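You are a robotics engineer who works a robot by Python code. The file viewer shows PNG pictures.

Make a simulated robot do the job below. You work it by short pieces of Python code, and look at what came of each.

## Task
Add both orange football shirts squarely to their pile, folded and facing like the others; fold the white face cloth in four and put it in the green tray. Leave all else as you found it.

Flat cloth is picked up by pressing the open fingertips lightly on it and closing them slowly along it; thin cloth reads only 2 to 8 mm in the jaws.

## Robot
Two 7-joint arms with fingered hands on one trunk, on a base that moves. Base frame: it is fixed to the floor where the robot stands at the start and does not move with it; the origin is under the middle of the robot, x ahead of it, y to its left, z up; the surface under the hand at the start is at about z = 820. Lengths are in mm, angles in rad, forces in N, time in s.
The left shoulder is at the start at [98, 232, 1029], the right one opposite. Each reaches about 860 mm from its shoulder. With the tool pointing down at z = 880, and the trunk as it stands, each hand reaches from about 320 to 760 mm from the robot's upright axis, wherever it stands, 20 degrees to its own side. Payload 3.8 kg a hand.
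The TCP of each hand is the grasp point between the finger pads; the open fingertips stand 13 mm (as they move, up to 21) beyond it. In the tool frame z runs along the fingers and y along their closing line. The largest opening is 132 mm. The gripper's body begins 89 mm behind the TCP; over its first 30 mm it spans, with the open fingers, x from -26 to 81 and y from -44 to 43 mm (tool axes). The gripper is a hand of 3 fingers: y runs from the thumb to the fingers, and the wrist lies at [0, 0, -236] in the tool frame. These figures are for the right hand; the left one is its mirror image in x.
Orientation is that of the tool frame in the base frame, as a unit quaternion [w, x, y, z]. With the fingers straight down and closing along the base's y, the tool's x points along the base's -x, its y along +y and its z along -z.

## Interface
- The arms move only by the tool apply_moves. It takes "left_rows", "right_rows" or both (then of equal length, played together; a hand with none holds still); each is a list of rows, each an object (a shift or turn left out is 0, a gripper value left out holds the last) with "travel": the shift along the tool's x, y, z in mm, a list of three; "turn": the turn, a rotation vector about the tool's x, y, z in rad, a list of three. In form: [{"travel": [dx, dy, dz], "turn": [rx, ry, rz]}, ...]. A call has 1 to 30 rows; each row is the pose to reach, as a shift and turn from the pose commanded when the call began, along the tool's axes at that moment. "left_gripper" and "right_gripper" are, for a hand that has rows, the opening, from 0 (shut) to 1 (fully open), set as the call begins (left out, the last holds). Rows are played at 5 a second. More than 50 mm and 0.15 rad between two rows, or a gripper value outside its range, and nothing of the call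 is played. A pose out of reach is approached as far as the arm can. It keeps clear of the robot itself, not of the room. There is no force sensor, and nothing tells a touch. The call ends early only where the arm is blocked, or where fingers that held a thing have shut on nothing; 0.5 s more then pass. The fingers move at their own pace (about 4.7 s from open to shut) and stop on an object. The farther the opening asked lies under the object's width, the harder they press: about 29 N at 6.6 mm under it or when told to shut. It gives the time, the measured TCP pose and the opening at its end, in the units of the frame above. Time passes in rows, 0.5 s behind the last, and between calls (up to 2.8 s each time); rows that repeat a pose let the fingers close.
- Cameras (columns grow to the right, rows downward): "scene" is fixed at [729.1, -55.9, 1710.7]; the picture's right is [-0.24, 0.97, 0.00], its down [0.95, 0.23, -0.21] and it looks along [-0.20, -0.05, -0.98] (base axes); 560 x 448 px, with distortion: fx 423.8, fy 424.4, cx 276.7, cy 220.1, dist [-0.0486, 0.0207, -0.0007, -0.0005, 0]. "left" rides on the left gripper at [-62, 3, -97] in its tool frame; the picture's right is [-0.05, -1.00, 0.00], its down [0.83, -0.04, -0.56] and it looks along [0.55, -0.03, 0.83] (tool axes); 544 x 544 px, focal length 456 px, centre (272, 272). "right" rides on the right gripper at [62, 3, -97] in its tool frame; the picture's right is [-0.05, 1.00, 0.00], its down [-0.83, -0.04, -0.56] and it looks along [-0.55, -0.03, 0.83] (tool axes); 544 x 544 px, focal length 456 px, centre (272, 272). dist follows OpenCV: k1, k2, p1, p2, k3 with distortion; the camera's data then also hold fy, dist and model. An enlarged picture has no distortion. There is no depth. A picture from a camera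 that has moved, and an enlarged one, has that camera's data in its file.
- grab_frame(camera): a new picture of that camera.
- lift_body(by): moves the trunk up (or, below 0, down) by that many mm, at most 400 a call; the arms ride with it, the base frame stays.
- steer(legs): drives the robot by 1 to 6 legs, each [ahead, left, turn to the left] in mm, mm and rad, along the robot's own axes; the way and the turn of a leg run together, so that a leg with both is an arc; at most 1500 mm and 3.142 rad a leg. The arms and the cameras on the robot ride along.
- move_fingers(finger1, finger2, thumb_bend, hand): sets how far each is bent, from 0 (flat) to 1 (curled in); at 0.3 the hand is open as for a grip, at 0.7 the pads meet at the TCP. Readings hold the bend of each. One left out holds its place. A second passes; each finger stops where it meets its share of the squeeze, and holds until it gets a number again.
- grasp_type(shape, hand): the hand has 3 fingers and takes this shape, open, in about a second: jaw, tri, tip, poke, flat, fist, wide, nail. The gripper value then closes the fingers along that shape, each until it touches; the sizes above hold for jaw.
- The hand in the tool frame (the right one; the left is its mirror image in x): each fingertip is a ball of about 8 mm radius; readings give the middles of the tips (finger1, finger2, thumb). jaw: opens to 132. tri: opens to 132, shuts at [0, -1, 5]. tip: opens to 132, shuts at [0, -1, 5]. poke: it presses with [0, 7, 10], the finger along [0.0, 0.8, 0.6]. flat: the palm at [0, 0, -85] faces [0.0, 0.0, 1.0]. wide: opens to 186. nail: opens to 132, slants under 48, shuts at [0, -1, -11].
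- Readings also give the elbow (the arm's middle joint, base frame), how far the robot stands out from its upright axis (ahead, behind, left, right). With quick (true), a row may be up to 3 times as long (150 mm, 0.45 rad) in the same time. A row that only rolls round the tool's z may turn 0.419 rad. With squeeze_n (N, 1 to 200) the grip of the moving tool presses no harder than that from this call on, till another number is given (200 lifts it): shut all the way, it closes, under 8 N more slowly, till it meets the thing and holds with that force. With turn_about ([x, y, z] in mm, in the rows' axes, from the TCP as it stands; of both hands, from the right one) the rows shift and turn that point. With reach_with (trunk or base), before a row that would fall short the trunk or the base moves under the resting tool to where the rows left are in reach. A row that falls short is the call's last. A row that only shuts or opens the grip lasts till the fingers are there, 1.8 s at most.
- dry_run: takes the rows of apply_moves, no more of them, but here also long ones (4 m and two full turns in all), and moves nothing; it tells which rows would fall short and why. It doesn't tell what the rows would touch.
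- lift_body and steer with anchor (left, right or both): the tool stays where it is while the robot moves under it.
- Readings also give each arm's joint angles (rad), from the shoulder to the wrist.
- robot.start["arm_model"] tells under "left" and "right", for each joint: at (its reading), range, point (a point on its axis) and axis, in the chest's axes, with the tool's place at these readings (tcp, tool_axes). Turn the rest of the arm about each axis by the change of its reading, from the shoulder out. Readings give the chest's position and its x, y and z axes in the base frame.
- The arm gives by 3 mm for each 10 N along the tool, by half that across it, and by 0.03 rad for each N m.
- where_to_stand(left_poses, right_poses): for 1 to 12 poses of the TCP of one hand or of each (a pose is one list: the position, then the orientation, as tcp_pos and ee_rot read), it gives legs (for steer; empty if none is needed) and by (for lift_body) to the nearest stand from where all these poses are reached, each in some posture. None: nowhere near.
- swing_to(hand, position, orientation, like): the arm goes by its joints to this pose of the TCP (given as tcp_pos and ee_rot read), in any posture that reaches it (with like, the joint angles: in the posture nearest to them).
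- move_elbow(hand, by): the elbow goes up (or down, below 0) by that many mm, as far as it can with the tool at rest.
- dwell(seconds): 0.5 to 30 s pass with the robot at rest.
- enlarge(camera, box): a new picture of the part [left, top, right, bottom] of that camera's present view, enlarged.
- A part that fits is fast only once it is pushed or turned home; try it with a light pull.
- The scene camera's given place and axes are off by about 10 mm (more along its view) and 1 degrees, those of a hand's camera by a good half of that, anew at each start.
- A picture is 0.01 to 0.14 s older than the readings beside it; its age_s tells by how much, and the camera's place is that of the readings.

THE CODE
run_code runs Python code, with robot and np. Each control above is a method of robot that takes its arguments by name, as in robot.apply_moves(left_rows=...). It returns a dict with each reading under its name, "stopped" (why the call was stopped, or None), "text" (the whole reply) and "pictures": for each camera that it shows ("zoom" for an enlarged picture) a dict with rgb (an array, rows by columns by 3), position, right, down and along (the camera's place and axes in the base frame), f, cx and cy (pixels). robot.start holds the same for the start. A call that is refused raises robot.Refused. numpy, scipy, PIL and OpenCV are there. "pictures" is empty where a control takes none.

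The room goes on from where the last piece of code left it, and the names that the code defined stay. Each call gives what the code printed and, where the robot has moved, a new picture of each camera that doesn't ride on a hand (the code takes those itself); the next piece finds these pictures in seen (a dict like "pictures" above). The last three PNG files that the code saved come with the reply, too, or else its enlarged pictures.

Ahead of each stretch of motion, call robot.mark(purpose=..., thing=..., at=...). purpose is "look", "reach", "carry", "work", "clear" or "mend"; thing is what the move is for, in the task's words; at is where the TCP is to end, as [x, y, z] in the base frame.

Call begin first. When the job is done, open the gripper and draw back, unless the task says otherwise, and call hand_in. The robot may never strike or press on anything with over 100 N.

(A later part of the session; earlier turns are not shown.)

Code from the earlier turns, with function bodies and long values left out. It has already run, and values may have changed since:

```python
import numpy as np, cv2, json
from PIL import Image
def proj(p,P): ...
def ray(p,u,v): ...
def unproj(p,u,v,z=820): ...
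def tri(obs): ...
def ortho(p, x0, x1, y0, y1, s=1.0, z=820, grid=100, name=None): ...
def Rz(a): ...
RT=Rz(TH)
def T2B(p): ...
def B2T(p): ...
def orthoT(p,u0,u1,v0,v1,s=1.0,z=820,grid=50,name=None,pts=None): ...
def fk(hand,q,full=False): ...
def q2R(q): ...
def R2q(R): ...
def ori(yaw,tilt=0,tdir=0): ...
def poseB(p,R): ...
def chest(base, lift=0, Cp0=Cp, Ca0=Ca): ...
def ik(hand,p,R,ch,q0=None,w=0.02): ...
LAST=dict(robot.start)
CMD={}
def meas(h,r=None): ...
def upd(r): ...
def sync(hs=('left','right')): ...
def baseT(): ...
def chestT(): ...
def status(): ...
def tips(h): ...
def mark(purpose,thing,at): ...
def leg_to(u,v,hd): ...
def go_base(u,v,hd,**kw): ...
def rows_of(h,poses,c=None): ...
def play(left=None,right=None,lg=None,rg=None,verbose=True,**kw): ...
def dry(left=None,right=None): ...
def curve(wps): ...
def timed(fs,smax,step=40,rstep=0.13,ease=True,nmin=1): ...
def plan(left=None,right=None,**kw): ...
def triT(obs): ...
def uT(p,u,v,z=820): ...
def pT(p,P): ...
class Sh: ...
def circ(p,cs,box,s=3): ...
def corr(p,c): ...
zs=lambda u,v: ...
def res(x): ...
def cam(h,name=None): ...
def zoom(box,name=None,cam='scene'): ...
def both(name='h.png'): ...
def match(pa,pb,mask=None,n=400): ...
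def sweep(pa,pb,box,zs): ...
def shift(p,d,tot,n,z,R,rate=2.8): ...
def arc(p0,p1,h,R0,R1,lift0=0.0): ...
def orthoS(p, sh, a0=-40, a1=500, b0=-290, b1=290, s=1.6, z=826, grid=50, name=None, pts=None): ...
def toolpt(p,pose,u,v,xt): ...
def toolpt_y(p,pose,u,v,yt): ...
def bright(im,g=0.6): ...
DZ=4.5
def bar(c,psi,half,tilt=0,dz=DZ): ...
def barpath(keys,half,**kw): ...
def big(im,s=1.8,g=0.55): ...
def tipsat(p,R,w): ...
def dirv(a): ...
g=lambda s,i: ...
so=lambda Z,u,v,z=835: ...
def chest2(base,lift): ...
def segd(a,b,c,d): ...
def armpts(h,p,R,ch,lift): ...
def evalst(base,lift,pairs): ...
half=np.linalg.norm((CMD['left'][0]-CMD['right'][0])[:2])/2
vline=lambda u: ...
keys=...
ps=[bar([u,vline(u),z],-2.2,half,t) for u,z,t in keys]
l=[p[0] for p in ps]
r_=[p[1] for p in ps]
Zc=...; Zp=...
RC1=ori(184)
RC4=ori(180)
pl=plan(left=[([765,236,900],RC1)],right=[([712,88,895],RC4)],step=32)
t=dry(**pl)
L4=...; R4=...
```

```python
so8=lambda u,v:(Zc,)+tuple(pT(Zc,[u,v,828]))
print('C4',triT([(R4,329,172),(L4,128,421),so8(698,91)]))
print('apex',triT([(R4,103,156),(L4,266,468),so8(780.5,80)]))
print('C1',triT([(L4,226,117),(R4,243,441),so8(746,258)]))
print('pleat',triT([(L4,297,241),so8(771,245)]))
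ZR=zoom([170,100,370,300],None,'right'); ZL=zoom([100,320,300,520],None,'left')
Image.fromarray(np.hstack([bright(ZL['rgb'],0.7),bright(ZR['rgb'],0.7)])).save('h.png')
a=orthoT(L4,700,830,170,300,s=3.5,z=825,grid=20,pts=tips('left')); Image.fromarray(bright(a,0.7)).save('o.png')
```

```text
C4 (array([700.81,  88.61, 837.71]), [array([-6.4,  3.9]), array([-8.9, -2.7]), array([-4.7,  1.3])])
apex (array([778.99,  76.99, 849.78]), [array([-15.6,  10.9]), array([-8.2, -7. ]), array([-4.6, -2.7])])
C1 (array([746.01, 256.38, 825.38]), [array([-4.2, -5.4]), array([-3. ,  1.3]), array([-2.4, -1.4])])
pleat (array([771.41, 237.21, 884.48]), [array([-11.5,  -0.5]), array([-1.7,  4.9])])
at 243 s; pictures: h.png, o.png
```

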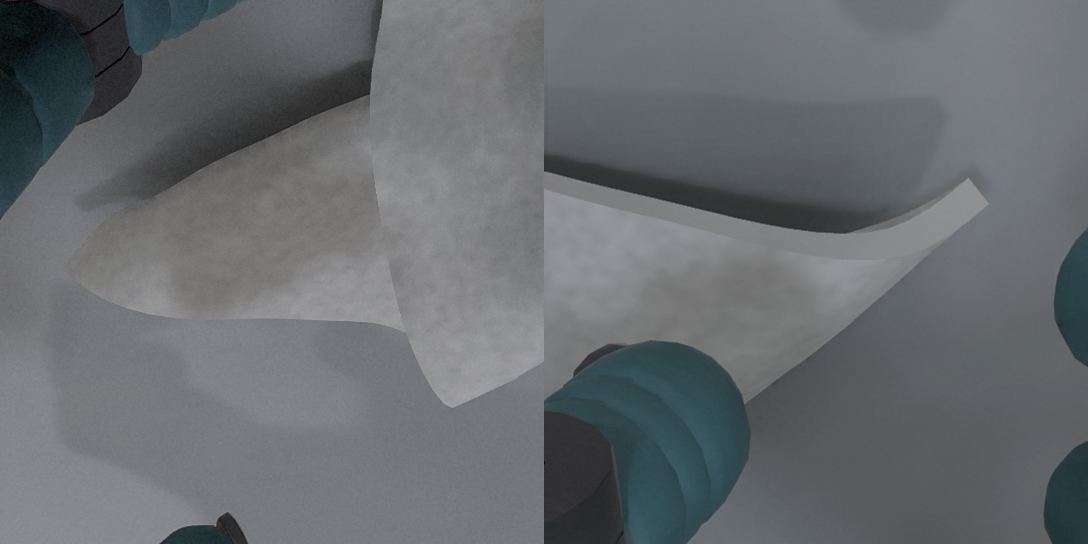

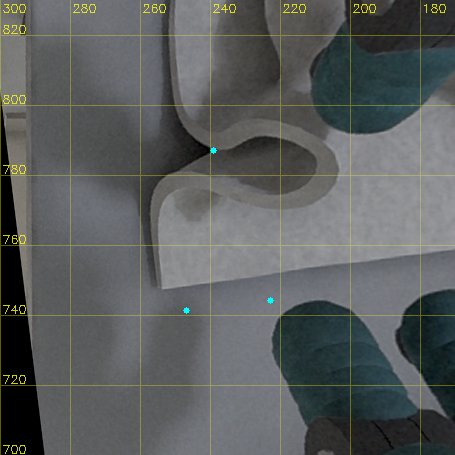

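```python
RC1=ori(280,1,280); p1=np.array([764,231,0.]); RC4=ori(199,2,19); p4=np.array([715,94,0.])
pl=plan(left=[([748,234,912],ori(232)),([760,231,885],ori(275)),(p1+[0,0,852],RC1)],right=[([713,90,885],ori(188)),([713,93,868],ori(196)),(p4+[0,0,846],RC4)],step=25,rstep=0.2)
pl=plan(left=[([748,234,912],ori(232)),([760,231,885],ori(275)),(p1+[0,0,852],RC1)],right=[([713,90,885],ori(188)),([713,93,868],ori(196)),(p4+[0,0,846],RC4)],step=25,rstep=0.145)
l=pl['left']+[(p1+[0,0,z],RC1) for z in(844,840,838)]; r_=pl['right']+[(p4+[0,0,z],RC4) for z in(839,834,832)]
t=dry(left=l,right=r_)
if 'every row is in reach' in t:
    mark('reach','white face cloth: two neighbouring corners',p1+[0,0,838])
    play(left=l,right=r_)
    L4,R4=both(); Image.fromarray(bright(np.hstack([L4['rgb'],R4['rgb']]),0.75)).save('h.png')
```

```text
every row is in reach
left fingertips at the last pose, as now bent (base frame): [[784.0, 21.0, 833.0], [808.0, 20.0, 833.0], [799.0, 66.0, 833.0]]
right fingertips at the last pose, as now bent (base frame): [[696.0, -94.0, 826.0], [694.0, -70.0, 826.0], [740.0, -78.0, 829.0]]
t 247.5 stopped None base [175.9  185.62  -0.  ] chest [ 168.08  181.84 1170.9 ]
left [764.1  231.65 841.8 ] err [0.1  0.65 3.8 ] rot err [0.31 0.03 0.25] w 29.2 bend [0.62, 0.62, 0.61] q [ 1.55  0.38 -1.25  0.83 -1.71  1.44  2.5 ]
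right [715.46  94.28 834.7 ] err [0.46 0.28 2.7 ] rot err [ 0.14 -0.49 -0.09] w 29.5 bend [0.62, 0.62, 0.61] q [ 1.43  0.62 -1.24  1.31  1.35 -1.42 -2.49]
at 247 s; pictures: scene, h.png
```

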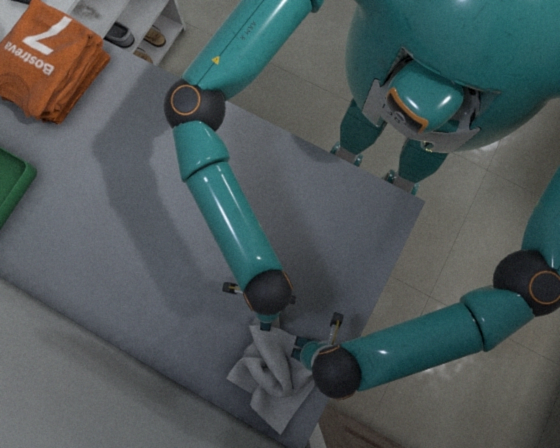

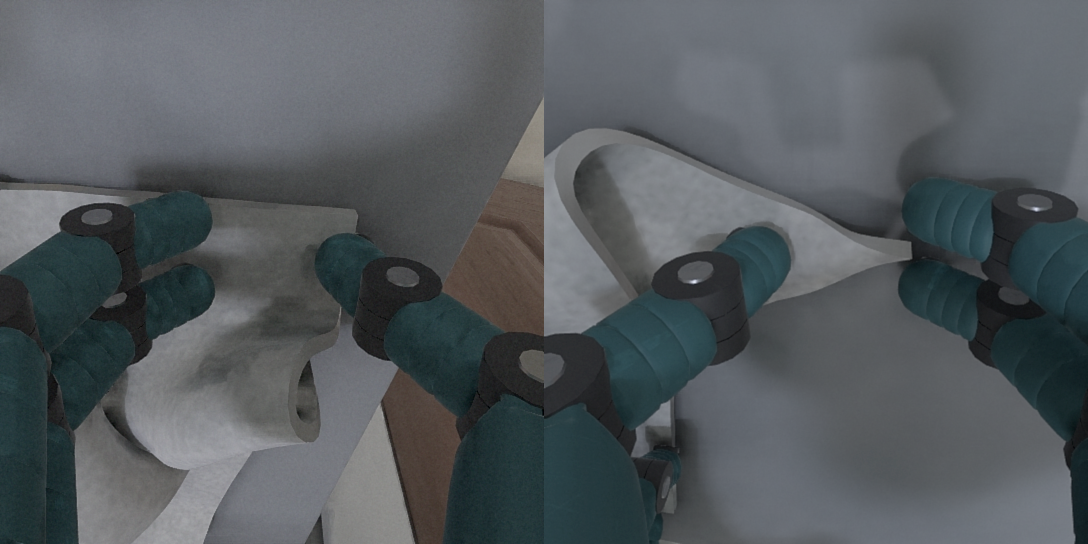

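```python
mark('reach','white face cloth: pinch two corners',p1+dirv(280)*13+[0,0,839])
r=play(left=shift(p1,dirv(280),13,7,839,RC1),right=shift(p4,dirv(19),13,7,832,RC4),lg=0,rg=0)
L4,R4=both(); Image.fromarray(bright(np.hstack([L4['rgb'],R4['rgb']]),0.75)).save('h.png')
```

```text
t 249.4 stopped None base [175.83 185.5   -0.  ] chest [ 168.12  181.65 1170.6 ]
left [765.98 218.11 842.8 ] err [-0.27 -0.09  3.8 ] rot err [ 0.11 -0.13  0.13] w 0.0 bend [0.71, 0.71, 0.69] q [ 1.56  0.33 -1.25  0.77 -1.71  1.43  2.49]
right [727.15  98.29 836.  ] err [-0.15  0.05  4.  ] rot err [ 0.25 -0.29 -0.09] w 0.0 bend [0.71, 0.7, 0.69] q [ 1.45  0.59 -1.23  1.24  1.36 -1.42 -2.53]
at 250 s; pictures: scene, h.png
```

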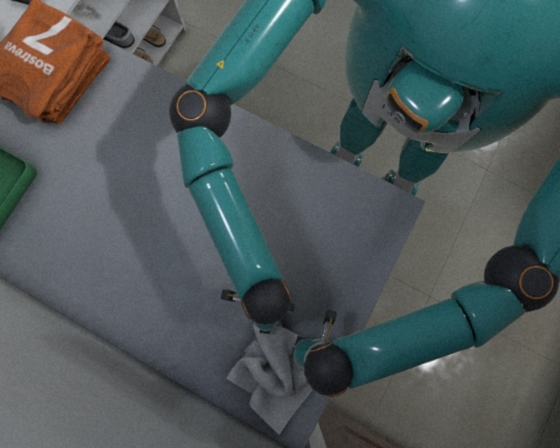

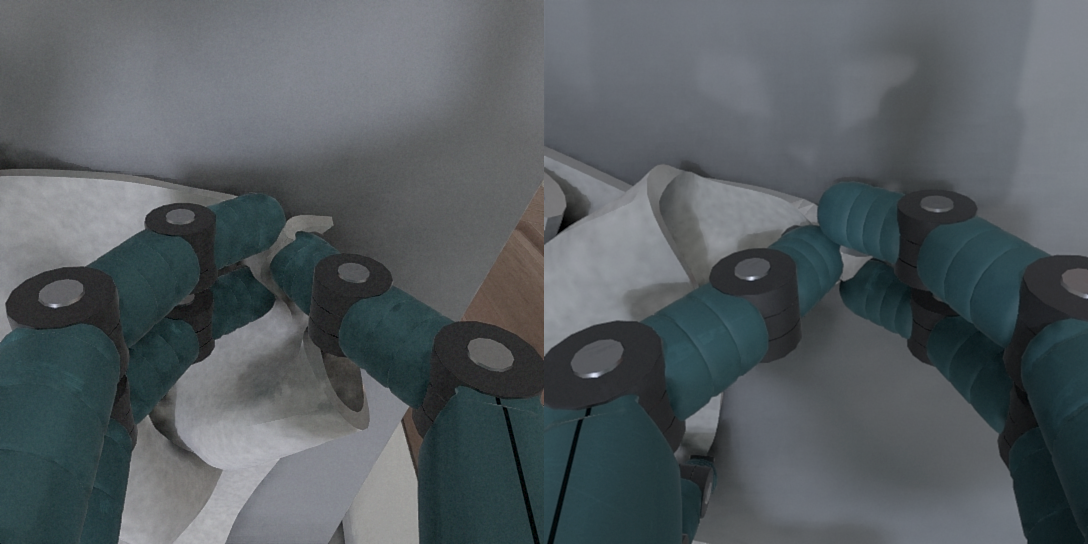

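```python
pl=plan(left=[([760,222,885],ori(274))],right=[([722,84,878],ori(190))],step=14)
mark('work','white face cloth: lift and spread it',[640,160,1150])
play(**pl)
L4,R4=both(); Image.fromarray(bright(np.hstack([L4['rgb'],R4['rgb']]),0.75)).save('h.png')
```

```text
t 252.2 stopped None base [175.8  185.59  -0.  ] chest [ 169.48  181.98 1170.7 ]
left [760.04 222.62 883.7 ] err [ 0.04  0.62 -1.3 ] rot err [-0.23 -0.04  0.04] w 0.0 bend [0.72, 0.72, 0.69] q [ 1.61  0.41 -1.23  0.9  -1.69  1.51  2.45]
right [722.31  83.61 878.7 ] err [ 0.31 -0.39  0.7 ] rot err [-0.22 -0.13  0.07] w 0.0 bend [0.73, 0.7, 0.69] q [ 1.49  0.64 -1.19  1.28  1.42 -1.53 -2.38]
at 252 s; pictures: scene, h.png
```

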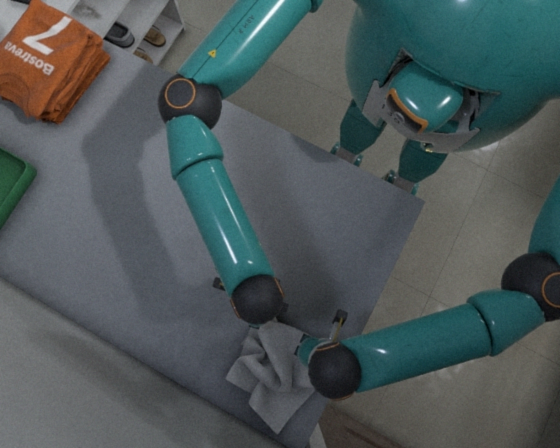

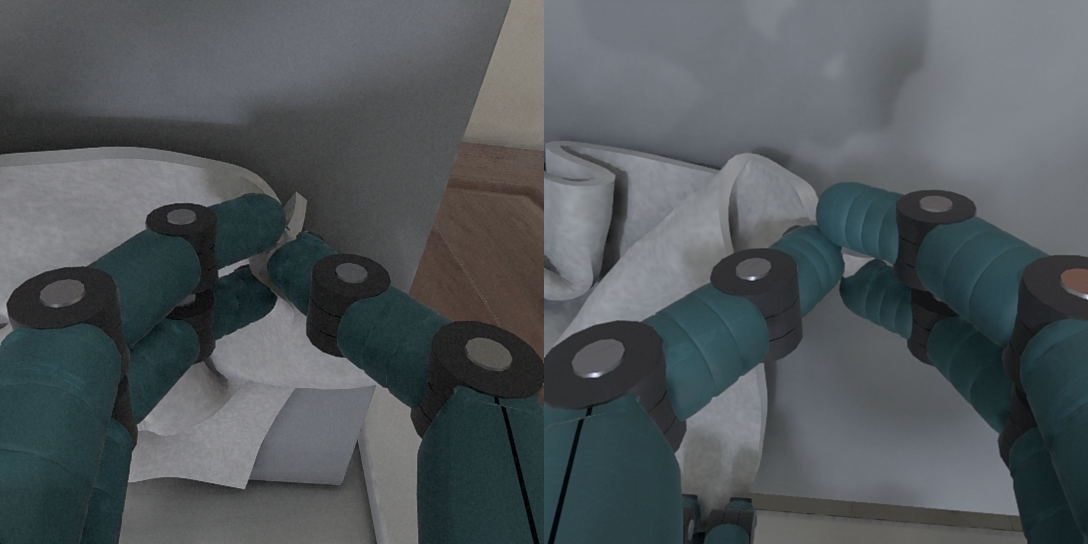

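```python
sync()
pl=plan(left=[([725,232,990],ori(262,5,0)),([655,240,1140],ori(248,15,0))],right=[([708,50,985],ori(160,5,0)),([655,25,1135],ori(115,15,0))],step=28)
t=dry(**pl)
if 'every row is in reach' in t:
    play(**pl)
    L4,R4=both(); Image.fromarray(bright(np.hstack([L4['rgb'],R4['rgb']]),0.75)).save('h.png'); S=zoom([190,150,450,360],'z1.png')
```

```text
every row is in reach
left fingertips at the last pose, as now bent (base frame): [[684.0, 81.0, 1133.0], [702.0, 66.0, 1139.0], [700.0, 84.0, 1138.0]]
right fingertips at the last pose, as now bent (base frame): [[632.0, -134.0, 1126.0], [654.0, -124.0, 1130.0], [645.0, -141.0, 1132.0]]
t 255.4 stopped None base [175.8  185.59  -0.  ] chest [ 169.12  182.2  1171.1 ]
left [ 654.76  237.44 1141.8 ] err [-0.24 -2.56  1.8 ] rot err [ 0.08  0.01 -0.04] w 0.0 bend [0.72, 0.72, 0.69] q [ 1.94  0.81 -1.09  1.68 -1.51  1.76  2.49]
right [ 654.67   27.35 1134.9 ] err [-0.33  2.35 -0.1 ] rot err [0.17 0.32 0.05] w 0.0 bend [0.76, 0.68, 0.72] q [ 1.79  1.06 -0.99  1.82  1.64 -1.78 -0.84]
at 257 s; pictures: scene, h.png, z1.png
```

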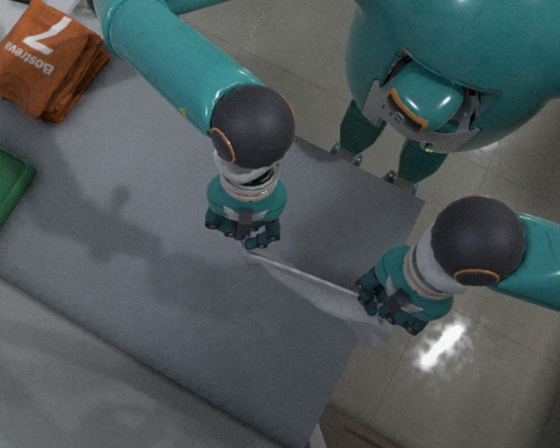

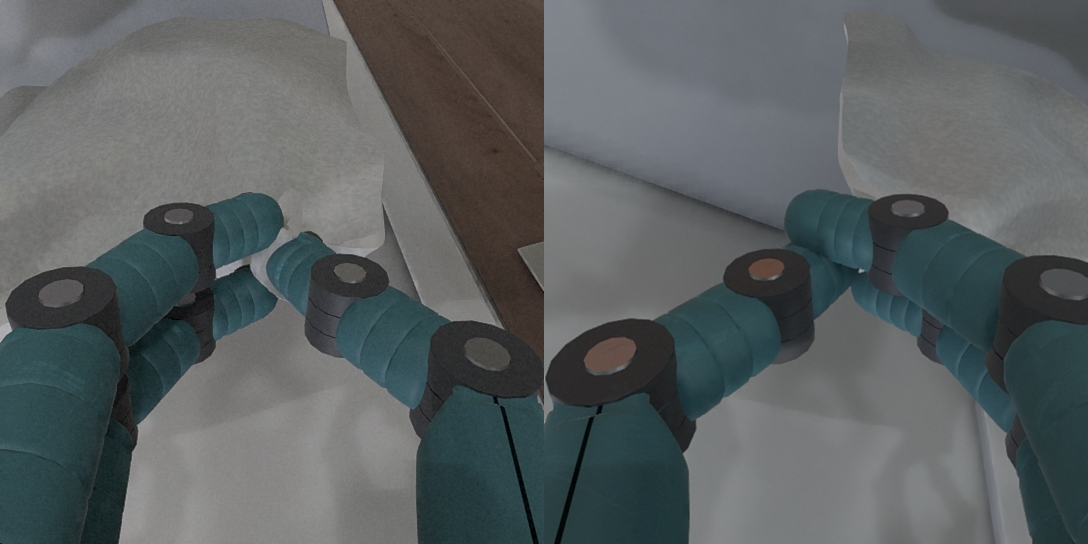

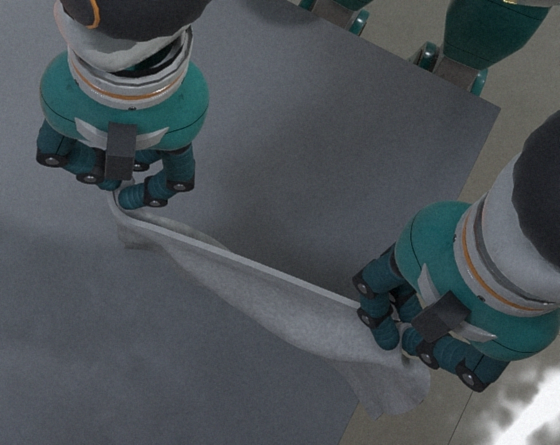

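```python
status()
print(CMD)
```

```text
t 255.4 stopped None base [175.8  185.59  -0.  ] chest [ 169.12  182.2  1171.1 ]
left [ 654.76  237.44 1141.8 ] err [-0.24 -2.56  1.8 ] rot err [ 0.08  0.01 -0.04] w 0.0 bend [0.72, 0.72, 0.69] q [ 1.94  0.81 -1.09  1.68 -1.51  1.76  2.49]
right [ 654.67   27.35 1134.9 ] err [-0.33  2.35 -0.1 ] rot err [0.17 0.32 0.05] w 0.0 bend [0.76, 0.68, 0.72] q [ 1.79  1.06 -0.99  1.82  1.64 -1.78 -0.84]
{'left': (array([ 655.,  240., 1140.]), array([[ 0.9 , -0.36,  0.26],
       [-0.37, -0.93,  0.  ],
       [ 0.24, -0.1 , -0.97]])), 'right': (array([ 655.,   25., 1135.]), array([[-0.88, -0.41,  0.26],
       [-0.42,  0.91, -0.  ],
       [-0.23, -0.11, -0.97]]))}
at 257 s; pictures: none, as the robot has not moved
```

```python
L,R=both('h.png')
S=cam('scene','s.png')
Z=zoom([150,60,400,310],'z.png')
```

```text
at 259 s; pictures: h.png, s.png, z.png
```

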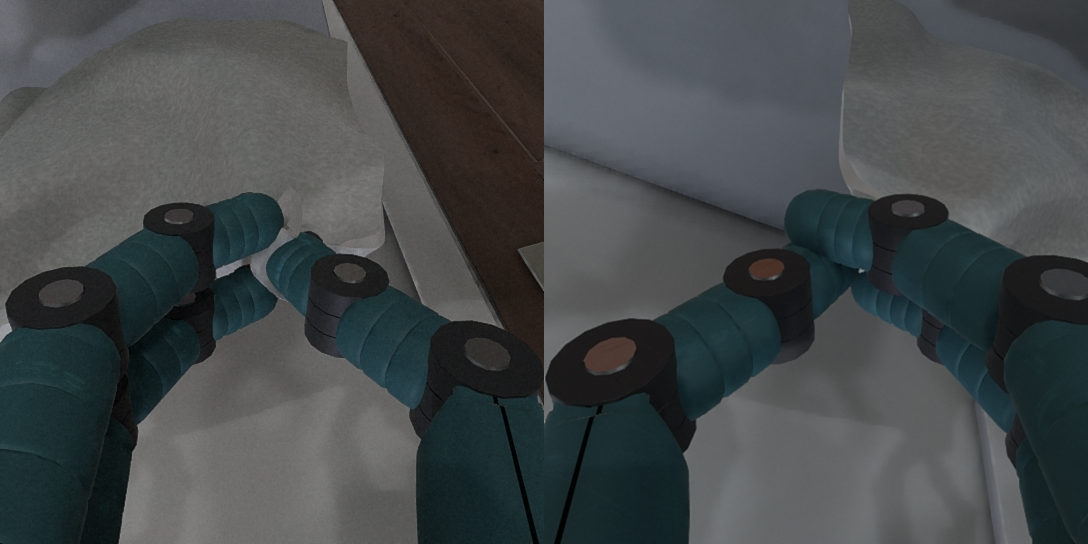

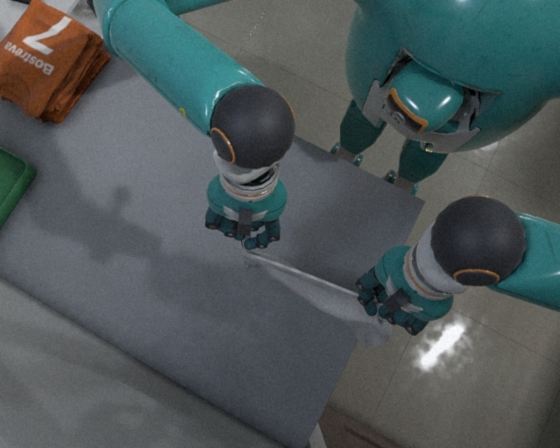

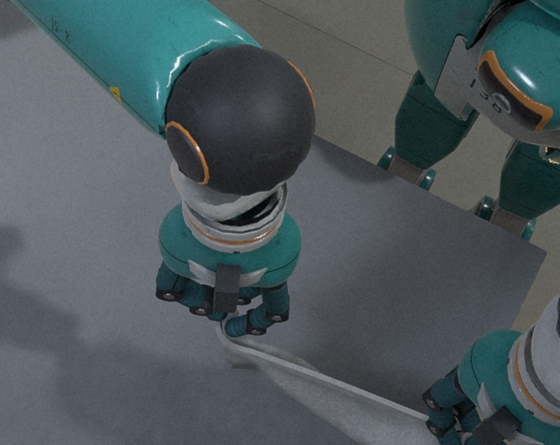

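```python
Z=zoom([230,220,410,400])
Image.fromarray(bright(Z['rgb'],1.6)).save('z.png')
Zl=zoom([0,0,420,300],cam='left'); Image.fromarray(bright(Zl['rgb'],1.6)).save('zl.png')
Zr=zoom([260,0,544,284],cam='right'); Image.fromarray(bright(Zr['rgb'],1.6)).save('zr.png')
print(RT.T@Z['position'], RT.T@L['position'], RT.T@R['position'])
```

```text
[ 723.84  116.32 1715.97] [ 568.53  261.57 1224.42] [ 576.71   -3.23 1215.55]
at 259 s; pictures: z.png, zl.png, zr.png
```

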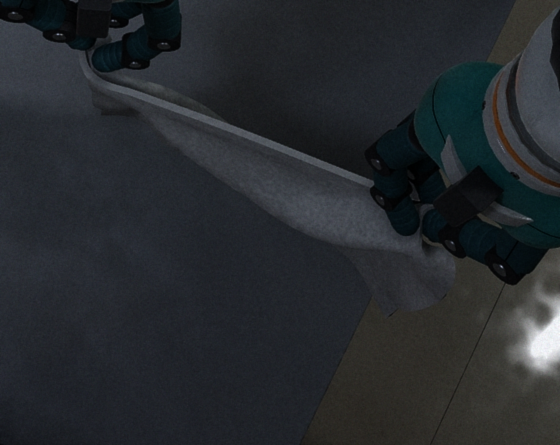

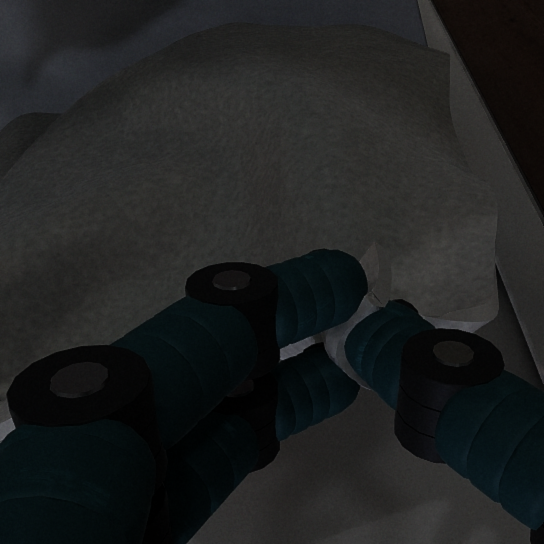

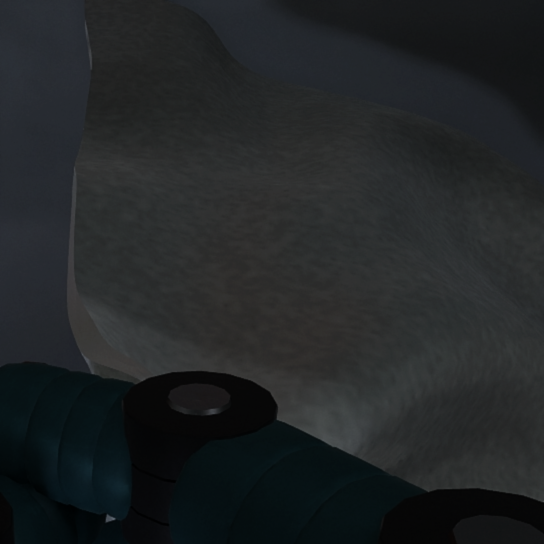

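```python
print(triT([(Zl,449,52),(Z,390,317)]))
print(triT([(Zl,497,205),(Z,445,295)]))
print(triT([(Zl,497,312),(Z,457,265)]))
Image.fromarray(bright(Z['rgb'],0.7)).save('z.png')
Z2=zoom([235,235,295,295]); Image.fromarray(bright(Z2['rgb'],0.7)).save('z2.png')
Image.fromarray(bright(R['rgb'],0.7)).save('zr.png')
```

```text
(array([713.48, 297.65, 898.83]), [array([-0.6, -0. ]), array([0.3, 0.3])])
(array([ 688.67,  283.77, 1069.14]), [array([-1.,  0.]), array([0.4, 0.3])])
(array([ 674.31,  269.76, 1126.04]), [array([-7.8,  0.2]), array([2.9, 1.9])])
at 259 s; pictures: z.png, z2.png, zr.png
```

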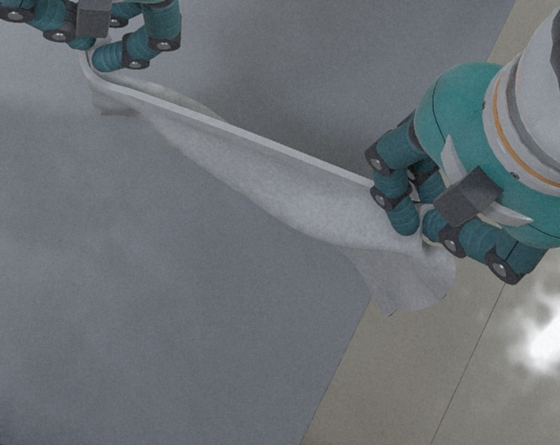

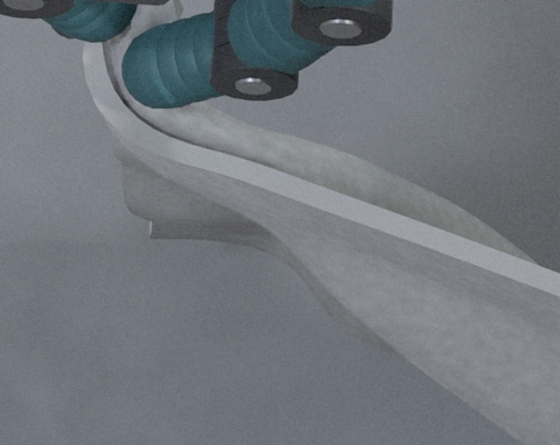

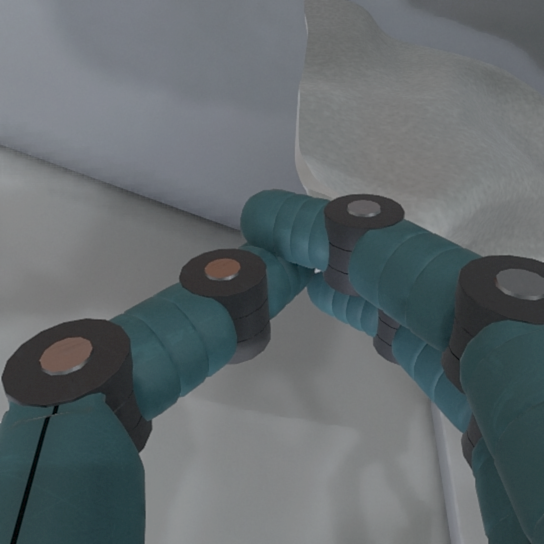

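```python
for z in (880,895,910): print(uT(Z2,150,238,z))
print(tips('left'),tips('right'))
for p in [(100,90),(300,190),(559,285)]: print(uT(Z2,*p,1130))
```

```text
[680.39  28.49 880.  ]
[681.17  30.07 895.  ]
[681.95  31.65 910.  ]
[[ 643.91  238.84 1134.03]
 [ 665.79  230.47 1139.36]
 [ 659.59  245.6  1138.65]] [[ 647.17   16.93 1131.35]
 [ 663.46   41.26 1130.22]
 [ 656.66   22.61 1133.86]]
[ 673.38   33.16 1130.  ]
[ 672.47   75.25 1130.  ]
[ 665.65  126.05 1130.  ]
at 259 s; pictures: none, as the robot has not moved
```

```python
for lift in (150,50,0,-80):
  for uc in (560,600,640):
    for dv in (0,-60,60):
        prs=[bar([uc,dv,838],-90,48),bar([uc,dv,990],-90,48),bar([uc,dv,1000],-45,48),bar([uc,dv,1000],0,48)]
        prs2=[bar([uc,dv,838],90,48),bar([uc,dv,990],90,48),bar([uc,dv,1000],45,48)]
        print(lift,uc,dv,evalst((176,0,0),lift,prs),evalst((176,0,0),lift,prs2))
```

```text
150 560 0 (np.float64(0.0), 93, np.float64(1.64), np.float64(2.06), 336) (np.float64(38.5), 37, np.float64(1.82), np.float64(2.06), 323)
150 560 -60 (np.float64(0.0), 94, np.float64(1.47), np.float64(2.17), 341) (np.float64(44.8), 29, np.float64(1.8), np.float64(2.03), 315)
150 560 60 (np.float64(0.0), 92, np.float64(1.77), np.float64(2.07), 341) (np.float64(36.0), 39, np.float64(1.67), np.float64(2.17), 337)
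150 600 0 (np.float64(0.0), 90, np.float64(1.47), np.float64(1.92), 376) (np.float64(51.7), 15, np.float64(1.66), np.float64(1.92), 360)
150 600 -60 (np.float64(0.0), 90, np.float64(1.29), np.float64(2.03), 381) (np.float64(56.5), 7, np.float64(1.67), np.float64(1.98), 349)
150 600 60 (np.float64(0.0), 89, np.float64(1.6), np.float64(1.92), 378) (np.float64(49.8), 15, np.float64(1.51), np.float64(2.03), 374)
150 640 0 (np.float64(0.0), 84, np.float64(1.27), np.float64(1.77), 412) (np.float64(63.1), 9, np.float64(1.47), np.float64(1.79), 397)
150 640 -60 (np.float64(0.0), 84, np.float64(1.07), np.float64(1.88), 411) (np.float64(65.9), 10, np.float64(1.53), np.float64(1.92), 383)
150 640 60 (np.float64(0.0), 82, np.float64(1.41), np.float64(1.75), 403) (np.float64(62.2), 3, np.float64(1.32), np.float64(1.88), 394)
50 560 0 (np.float64(0.0), 94, np.float64(1.73), np.float64(2.16), 301) (np.float64(26.8), 55, np.float64(1.85), np.float64(2.14), 299)
50 560 -60 (np.float64(0.0), 95, np.float64(1.57), np.float64(2.3), 307) (np.float64(33.4), 48, np.float64(1.85), np.float64(2.11), 297)
50 560 60 (np.float64(0.0), 93, np.float64(1.86), np.float64(2.08), 307) (np.float64(25.5), 61, np.float64(1.7), np.float64(2.27), 307)
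50 600 0 (np.float64(0.0), 91, np.float64(1.58), np.float64(2.04), 341) (np.float64(46.4), 37, np.float64(1.7), np.float64(2.02), 336)
50 600 -60 (np.float64(0.0), 92, np.float64(1.41), np.float64(2.17), 346) (np.float64(52.6), 28, np.float64(1.76), np.float64(2.05), 331)
50 600 60 (np.float64(0.0), 90, np.float64(1.71), np.float64(1.95), 345) (np.float64(45.3), 37, np.float64(1.56), np.float64(2.16), 346)
50 640 0 (np.float64(0.0), 87, np.float64(1.4), np.float64(1.91), 380) (np.float64(65.8), 13, np.float64(1.54), np.float64(1.9), 373)
50 640 -60 (np.float64(0.0), 87, np.float64(1.22), np.float64(2.03), 385) (np.float64(71.4), 4, np.float64(1.63), np.float64(1.99), 365)
50 640 60 (np.float64(0.0), 85, np.float64(1.53), np.float64(1.8), 378) (np.float64(63.8), 14, np.float64(1.39), np.float64(2.02), 384)
0 560 0 (np.float64(0.0), 94, np.float64(1.7), np.float64(2.2), 283) (np.float64(22.3), 37, np.float64(1.81), np.float64(2.1), 299)
0 560 -60 (np.float64(0.0), 95, np.float64(1.54), np.float64(2.34), 289) (np.float64(29.3), 26, np.float64(1.74), np.float64(2.11), 298)
0 560 60 (np.float64(0.0), 93, np.float64(1.82), np.float64(2.04), 289) (np.float64(20.9), 43, np.float64(1.65), np.float64(2.24), 304)
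0 600 0 (np.float64(0.0), 91, np.float64(1.56), np.float64(2.08), 323) (np.float64(41.8), 34, np.float64(1.67), np.float64(2.04), 329)
0 600 -60 (np.float64(0.0), 91, np.float64(1.39), np.float64(2.22), 329) (np.float64(48.5), 26, np.float64(1.68), np.float64(2.05), 336)
0 600 60 (np.float64(0.0), 90, np.float64(1.68), np.float64(1.92), 329) (np.float64(40.3), 40, np.float64(1.53), np.float64(2.18), 330)
0 640 0 (np.float64(0.0), 87, np.float64(1.39), np.float64(1.96), 363) (np.float64(61.0), 18, np.float64(1.52), np.float64(1.95), 363)
0 640 -60 (np.float64(0.0), 88, np.float64(1.2), np.float64(2.09), 368) (np.float64(67.2), 14, np.float64(1.6), np.float64(1.99), 360)
0 640 60 (np.float64(0.0), 85, np.float64(1.52), np.float64(1.79), 368) (np.float64(59.8), 21, np.float64(1.37), np.float64(2.08), 368)
-80 560 0 (np.float64(0.1), 95, np.float64(1.58), np.float64(2.19), 255) (np.float64(51.4), 22, np.float64(1.69), np.float64(2.03), 280)
-80 560 -60 (np.float64(0.1), 95, np.float64(1.42), np.float64(2.33), 262) (np.float64(55.8), 5, np.float64(1.51), np.float64(2.07), 279)
-80 560 60 (np.float64(0.1), 94, np.float64(1.68), np.float64(2.04), 262) (np.float64(44.1), 38, np.float64(1.55), np.float64(2.21), 293)
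-80 600 0 (np.float64(0.0), 91, np.float64(1.45), np.float64(2.09), 295) (np.float64(42.3), 14, np.float64(1.56), np.float64(1.96), 318)
-80 600 -60 (np.float64(0.0), 92, np.float64(1.27), np.float64(2.22), 301) (np.float64(49.7), 7, np.float64(1.43), np.float64(2.01), 318)
-80 600 60 (np.float64(0.0), 90, np.float64(1.56), np.float64(1.92), 301) (np.float64(40.4), 30, np.float64(1.41), np.float64(2.12), 330)
-80 640 0 (np.float64(0.0), 87, np.float64(1.28), np.float64(1.97), 335) (np.float64(60.6), 10, np.float64(1.41), np.float64(1.88), 355)
-80 640 -60 (np.float64(0.0), 87, np.float64(1.09), np.float64(2.1), 340) (np.float64(67.6), 11, np.float64(1.36), np.float64(1.95), 357)
-80 640 60 (np.float64(0.0), 85, np.float64(1.42), np.float64(1.81), 340) (np.float64(58.8), 24, np.float64(1.25), np.float64(2.04), 354)
at 259 s; pictures: none, as the robot has not moved
```

```python
status()
def two(u,vc,z,tilt,sp=204,yl=248,yr=115,du=0):
    return (np.array([u+du,vc+sp/2,z+DZ]),ori(yl,tilt,0)),(np.array([u,vc-sp/2,z]),ori(yr,tilt,0))
vc=132
keys=[(490,1100,8),(550,1068,5),(600,1046,5),(650,1005,8),(700,960,12),(730,932,15)]
W=[two(u,vc,z,t) for u,z,t in keys]
P=plan(left=[w[0] for w in W],right=[w[1] for w in W])
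dry(**P)
b=baseT()
for w in W:
    ch=chestT()
    print([np.round(ik(h,*w[i],ch,np.array(LAST[h+'_joint angles']))[0],2) for i,h in enumerate(('left','right'))])
```

```text
t 255.4 stopped None base [175.8  185.59  -0.  ] chest [ 169.12  182.2  1171.1 ]
left [ 654.76  237.44 1141.8 ] err [-0.24 -2.56  1.8 ] rot err [ 0.08  0.01 -0.04] w 0.0 bend [0.72, 0.72, 0.69] q [ 1.94  0.81 -1.09  1.68 -1.51  1.76  2.49]
right [ 654.67   27.35 1134.9 ] err [-0.33  2.35 -0.1 ] rot err [0.17 0.32 0.05] w 0.0 bend [0.76, 0.68, 0.72] q [ 1.79  1.06 -0.99  1.82  1.64 -1.78 -0.84]
every row is in reach
left fingertips at the last pose, as now bent (base frame): [[755.0, 57.0, 930.0], [773.0, 43.0, 935.0], [771.0, 60.0, 935.0]]
right fingertips at the last pose, as now bent (base frame): [[706.0, -153.0, 928.0], [727.0, -133.0, 926.0], [717.0, -150.0, 929.0]]
[array([ 2.  ,  0.89, -1.12,  2.18, -1.24,  1.65,  2.95]), array([ 1.79,  1.21, -0.93,  2.34,  1.93, -1.72, -0.42])]
[array([ 1.84,  0.84, -1.1 ,  2.  , -1.37,  1.71,  2.77]), array([ 1.68,  1.14, -0.99,  2.15,  1.79, -1.73, -0.59])]
[array([ 1.79,  0.81, -1.13,  1.85, -1.46,  1.69,  2.62]), array([ 1.64,  1.08, -1.03,  1.99,  1.69, -1.71, -0.73])]
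[array([ 1.73,  0.76, -1.19,  1.73, -1.6 ,  1.62,  2.52]), array([ 1.58,  1.02, -1.09,  1.87,  1.53, -1.63, -0.82])]
[array([ 1.67,  0.71, -1.26,  1.6 , -1.74,  1.51,  2.43]), array([ 1.53,  0.95, -1.15,  1.73,  1.38, -1.51, -0.9 ])]
[array([ 1.64,  0.67, -1.3 ,  1.51, -1.82,  1.42,  2.39]), array([ 1.5 ,  0.91, -1.19,  1.65,  1.29, -1.43, -0.94])]
at 259 s; pictures: scene
```

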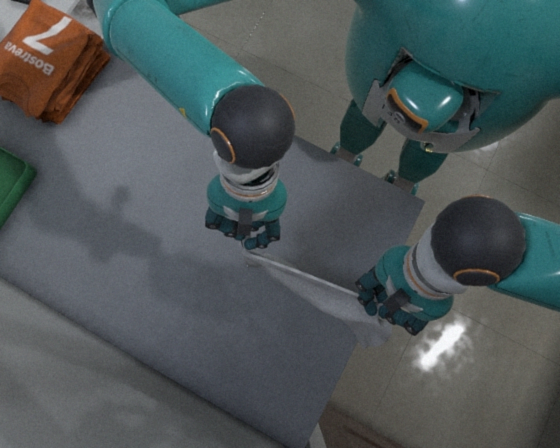

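```python
mark('carry','white face cloth',[505,-123,1105])
w=two(505,132,1105,8,yl=245)
P=plan(left=[w[0]],right=[w[1]],step=30)
play(**P)
go_base(176,-70,0); status()
L,R=both('h.png')
Z=zoom([60,60,300,300]); Image.fromarray(bright(Z['rgb'],0.7)).save('z.png')
```

```text
t 260.6 stopped None base [175.9  185.62  -0.  ] chest [ 169.58  182.   1170.9 ]
left [ 505.68  233.15 1110.5 ] err [ 0.68 -0.85  1.  ] rot err [ 0.35 -0.1   0.17] w 0.0 bend [0.72, 0.72, 0.69] q [ 2.03  0.9  -1.15  2.13 -1.24  1.65  2.85]
right [ 505.21   30.9  1104.7 ] err [ 0.21  0.9  -0.3 ] rot err [ 0.22  0.17 -0.25] w 0.0 bend [0.76, 0.69, 0.72] q [ 1.76  1.18 -0.91  2.28  1.91 -1.76 -0.45]
t 264.0 stopped None base [173.72 -67.92   0.01] chest [ 170.16  -71.06 1171.1 ]
left [ 505.93  -18.55 1109.7 ] err [0. 0. 0.] rot err [0. 0. 0.] w 0.0 bend [0.72, 0.72, 0.69] q [ 2.02  0.9  -1.15  2.13 -1.24  1.65  2.85]
right [ 506.43 -220.57 1104.4 ] err [0. 0. 0.] rot err [0. 0. 0.] w 0.0 bend [0.76, 0.69, 0.72] q [ 1.76  1.18 -0.91  2.28  1.91 -1.76 -0.45]
at 265 s; pictures: scene, h.png, z.png
```

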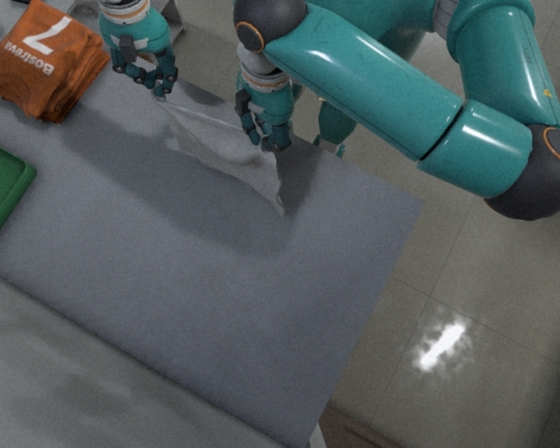

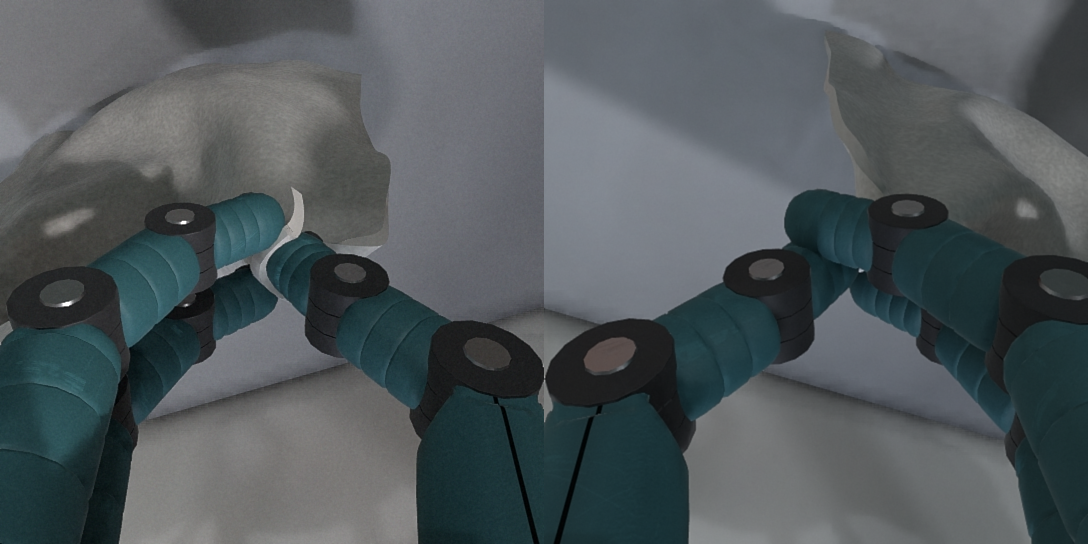

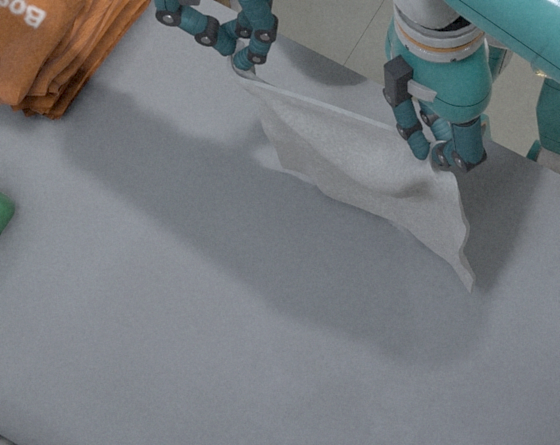

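```python
status()
print('BL',triT([(L,360,75),(Z,471,293)]))
print('BR',triT([(R,828-544,30),(Z,284,170)]))
print('TL',triT([(L,384,245),(Z,455,178)]))
Z2=zoom([140,70,300,230]); Image.fromarray(bright(Z2['rgb'],0.7)).save('z.png')
```

```text
t 264.0 stopped None base [173.72 -67.92   0.01] chest [ 170.16  -71.06 1171.1 ]
left [ 505.93  -18.55 1109.7 ] err [0. 0. 0.] rot err [0. 0. 0.] w 0.0 bend [0.72, 0.72, 0.69] q [ 2.02  0.9  -1.15  2.13 -1.24  1.65  2.85]
right [ 506.43 -220.57 1104.4 ] err [0. 0. 0.] rot err [0. 0. 0.] w 0.0 bend [0.76, 0.69, 0.72] q [ 1.76  1.18 -0.91  2.28  1.91 -1.76 -0.45]
BL (array([559.1 ,  44.84, 877.02]), [array([-1.4,  1.2]), array([1. , 0.2])])
BR (array([ 521.26, -228.3 ,  833.75]), [array([-1.2,  0.6]), array([ 0.7, -0.2])])
TL (array([ 521.58,   10.39, 1100.61]), [array([-14.6,   8.7]), array([5.5, 1.8])])
at 265 s; pictures: z.png
```

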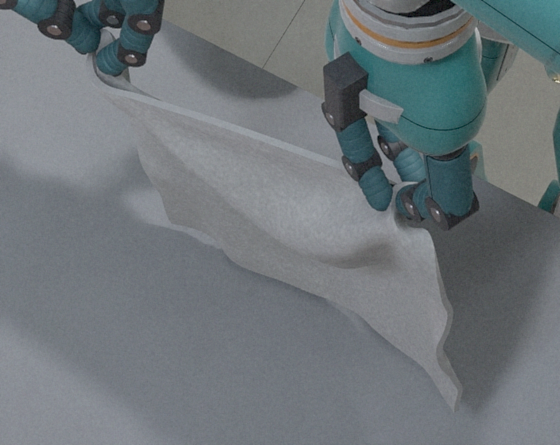

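```python
Zl=zoom([200,130,410,340],cam='left'); Image.fromarray(bright(Zl['rgb'],0.7)).save('zl.png')
Z3=zoom([235,115,295,175]); Image.fromarray(bright(Z3['rgb'],0.7)).save('z3.png')
Z4=zoom([140,65,200,125]); Image.fromarray(bright(Z4['rgb'],0.7)).save('z4.png')
```

```text
at 265 s; pictures: zl.png, z3.png, z4.png
```

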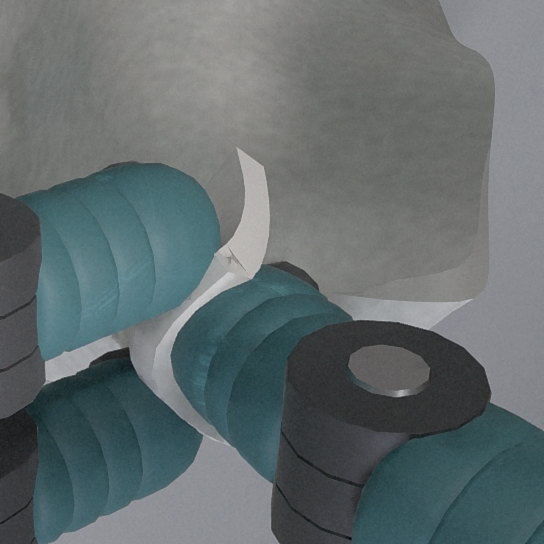

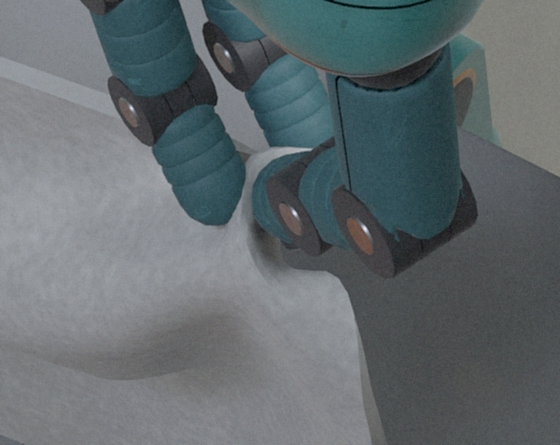

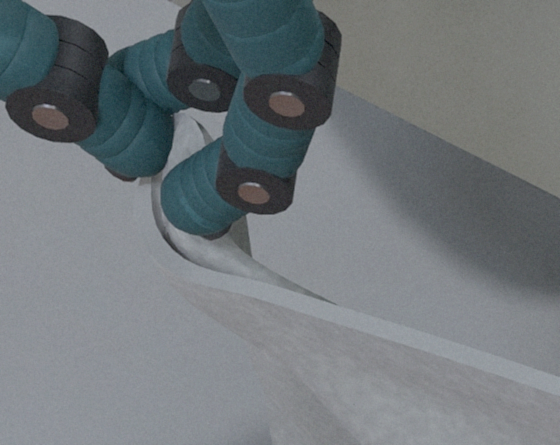

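```python
def two2(u,vc,z,tilt,dzl=0,sp=200,yl=246,yr=115,du=0):
    return (np.array([u+du,vc+sp/2,z+DZ+dzl]),ori(yl,tilt,0)),(np.array([u,vc-sp/2,z]),ori(yr,tilt,0))
vc=-119.5
keys=[(545,1094,-12,2),(595,1076,-24,0),(645,1046,-27,2),(695,1000,-27,8),(738,952,-25,14)]
W=[two2(u,vc,z,t,d) for u,z,d,t in keys]
P=plan(left=[w[0] for w in W],right=[w[1] for w in W],step=22)
t=dry(**P)
if 'every row is in reach' in t:
    mark('work','white face cloth',W[-1][1][0])
    play(**P)
    L,R=both('h.png')
    Z=zoom([80,90,320,330]); Image.fromarray(bright(Z['rgb'],0.7)).save('z.png')
```

```text
every row is in reach
left fingertips at the last pose, as now bent (base frame): [[702.0, -190.0, 925.0], [721.0, -204.0, 930.0], [718.0, -188.0, 930.0]]
right fingertips at the last pose, as now bent (base frame): [[654.0, -397.0, 949.0], [676.0, -378.0, 947.0], [666.0, -394.0, 951.0]]
t 268.5 stopped None base [173.74 -68.02   0.01] chest [ 170.07  -70.67 1171.2 ]
left [737.86 -19.97 930.9 ] err [-0.14 -0.47 -0.6 ] rot err [-0.17  0.4  -0.08] w 0.0 bend [0.72, 0.72, 0.69] q [ 1.71  0.66 -1.4   1.44 -1.73  1.35  2.31]
right [ 738.01 -218.88  951.  ] err [ 0.01  0.62 -1.  ] rot err [-0.19  0.2   0.45] w 0.0 bend [0.76, 0.69, 0.72] q [ 1.56  0.9  -1.21  1.59  1.36 -1.45 -0.98]
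at 269 s; pictures: scene, h.png, z.png
```

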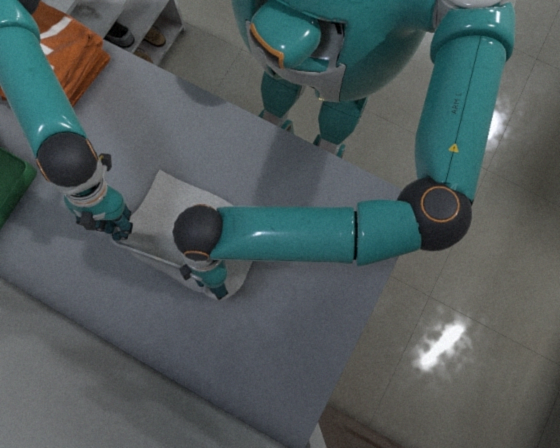

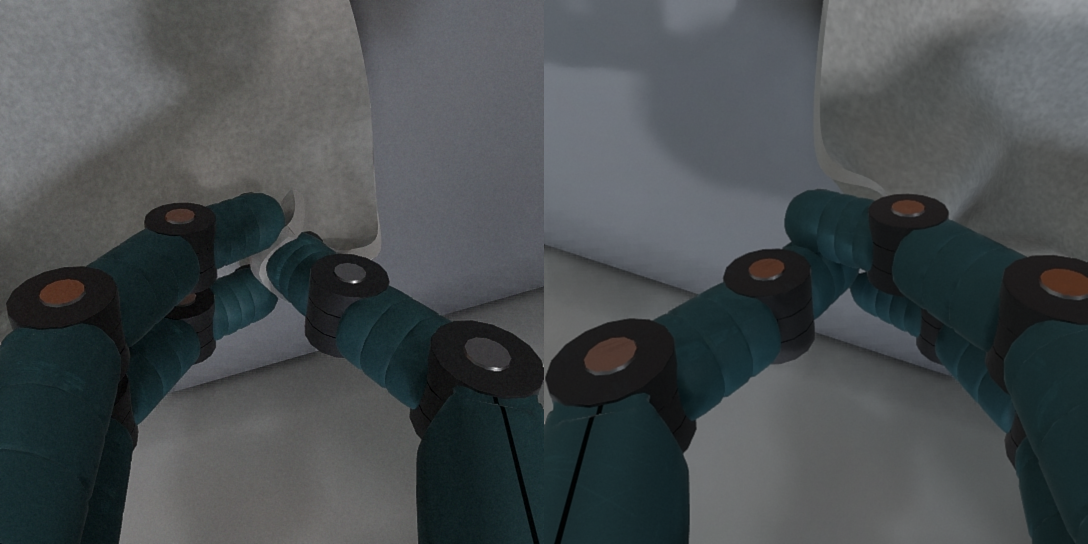

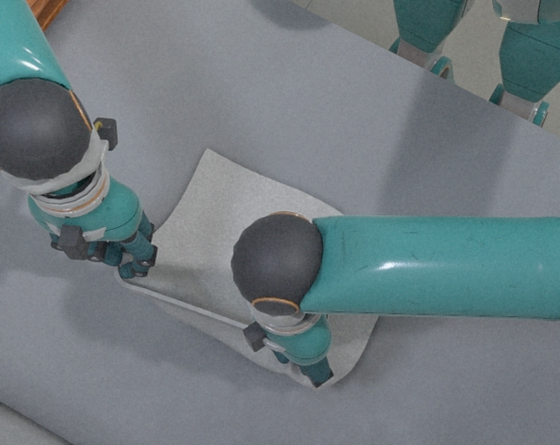

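```python
for p in [(208,149),(240,165),(280,181),(315,198),(345,215),(378,318),(368,345),(352,370),(335,385),(190,185),(170,215)]:
    print(p,uT(Z,*p,824))
im=orthoT(Z,480,820,-300,120,s=2,z=824,grid=50); Image.fromarray(bright(im,0.7)).save('o.png')
Z3=zoom([180,240,270,330]); Image.fromarray(bright(Z3['rgb'],0.7)).save('z3.png')
for p in [(349,0),(362,50),(372,110),(377,180)]: print('L',p,uT(L,*p,824))
for p in [(828-544,0),(820-544,70),(815-544,140)]: print('R',p,uT(R,*p,824))
```

```text
(208, 149) [ 579.8  -250.81  824.  ]
(240, 165) [ 579.16 -206.64  824.  ]
(280, 181) [ 574.09 -154.43  824.  ]
(315, 198) [ 572.89 -107.31  824.  ]
(345, 215) [574.45 -65.84 824.  ]
(378, 318) [663.19  26.52 824.  ]
(368, 345) [695.57  31.11 824.  ]
(352, 370) [728.71  28.56 824.  ]
(335, 385) [752.28  19.66 824.  ]
(190, 185) [ 628.26 -246.62  824.  ]
(170, 215) [ 670.67 -248.4   824.  ]
L (349, 0) [721.8   30.66 824.  ]
L (362, 50) [741.88  31.35 824.  ]
L (372, 110) [769.63  29.94 824.  ]
L (377, 180) [808.95  24.61 824.  ]
R (284, 0) [ 722.14 -241.06  824.  ]
R (276, 70) [ 749.8  -233.23  824.  ]
R (271, 140) [ 783.78 -222.03  824.  ]
at 269 s; pictures: o.png, z3.png
```

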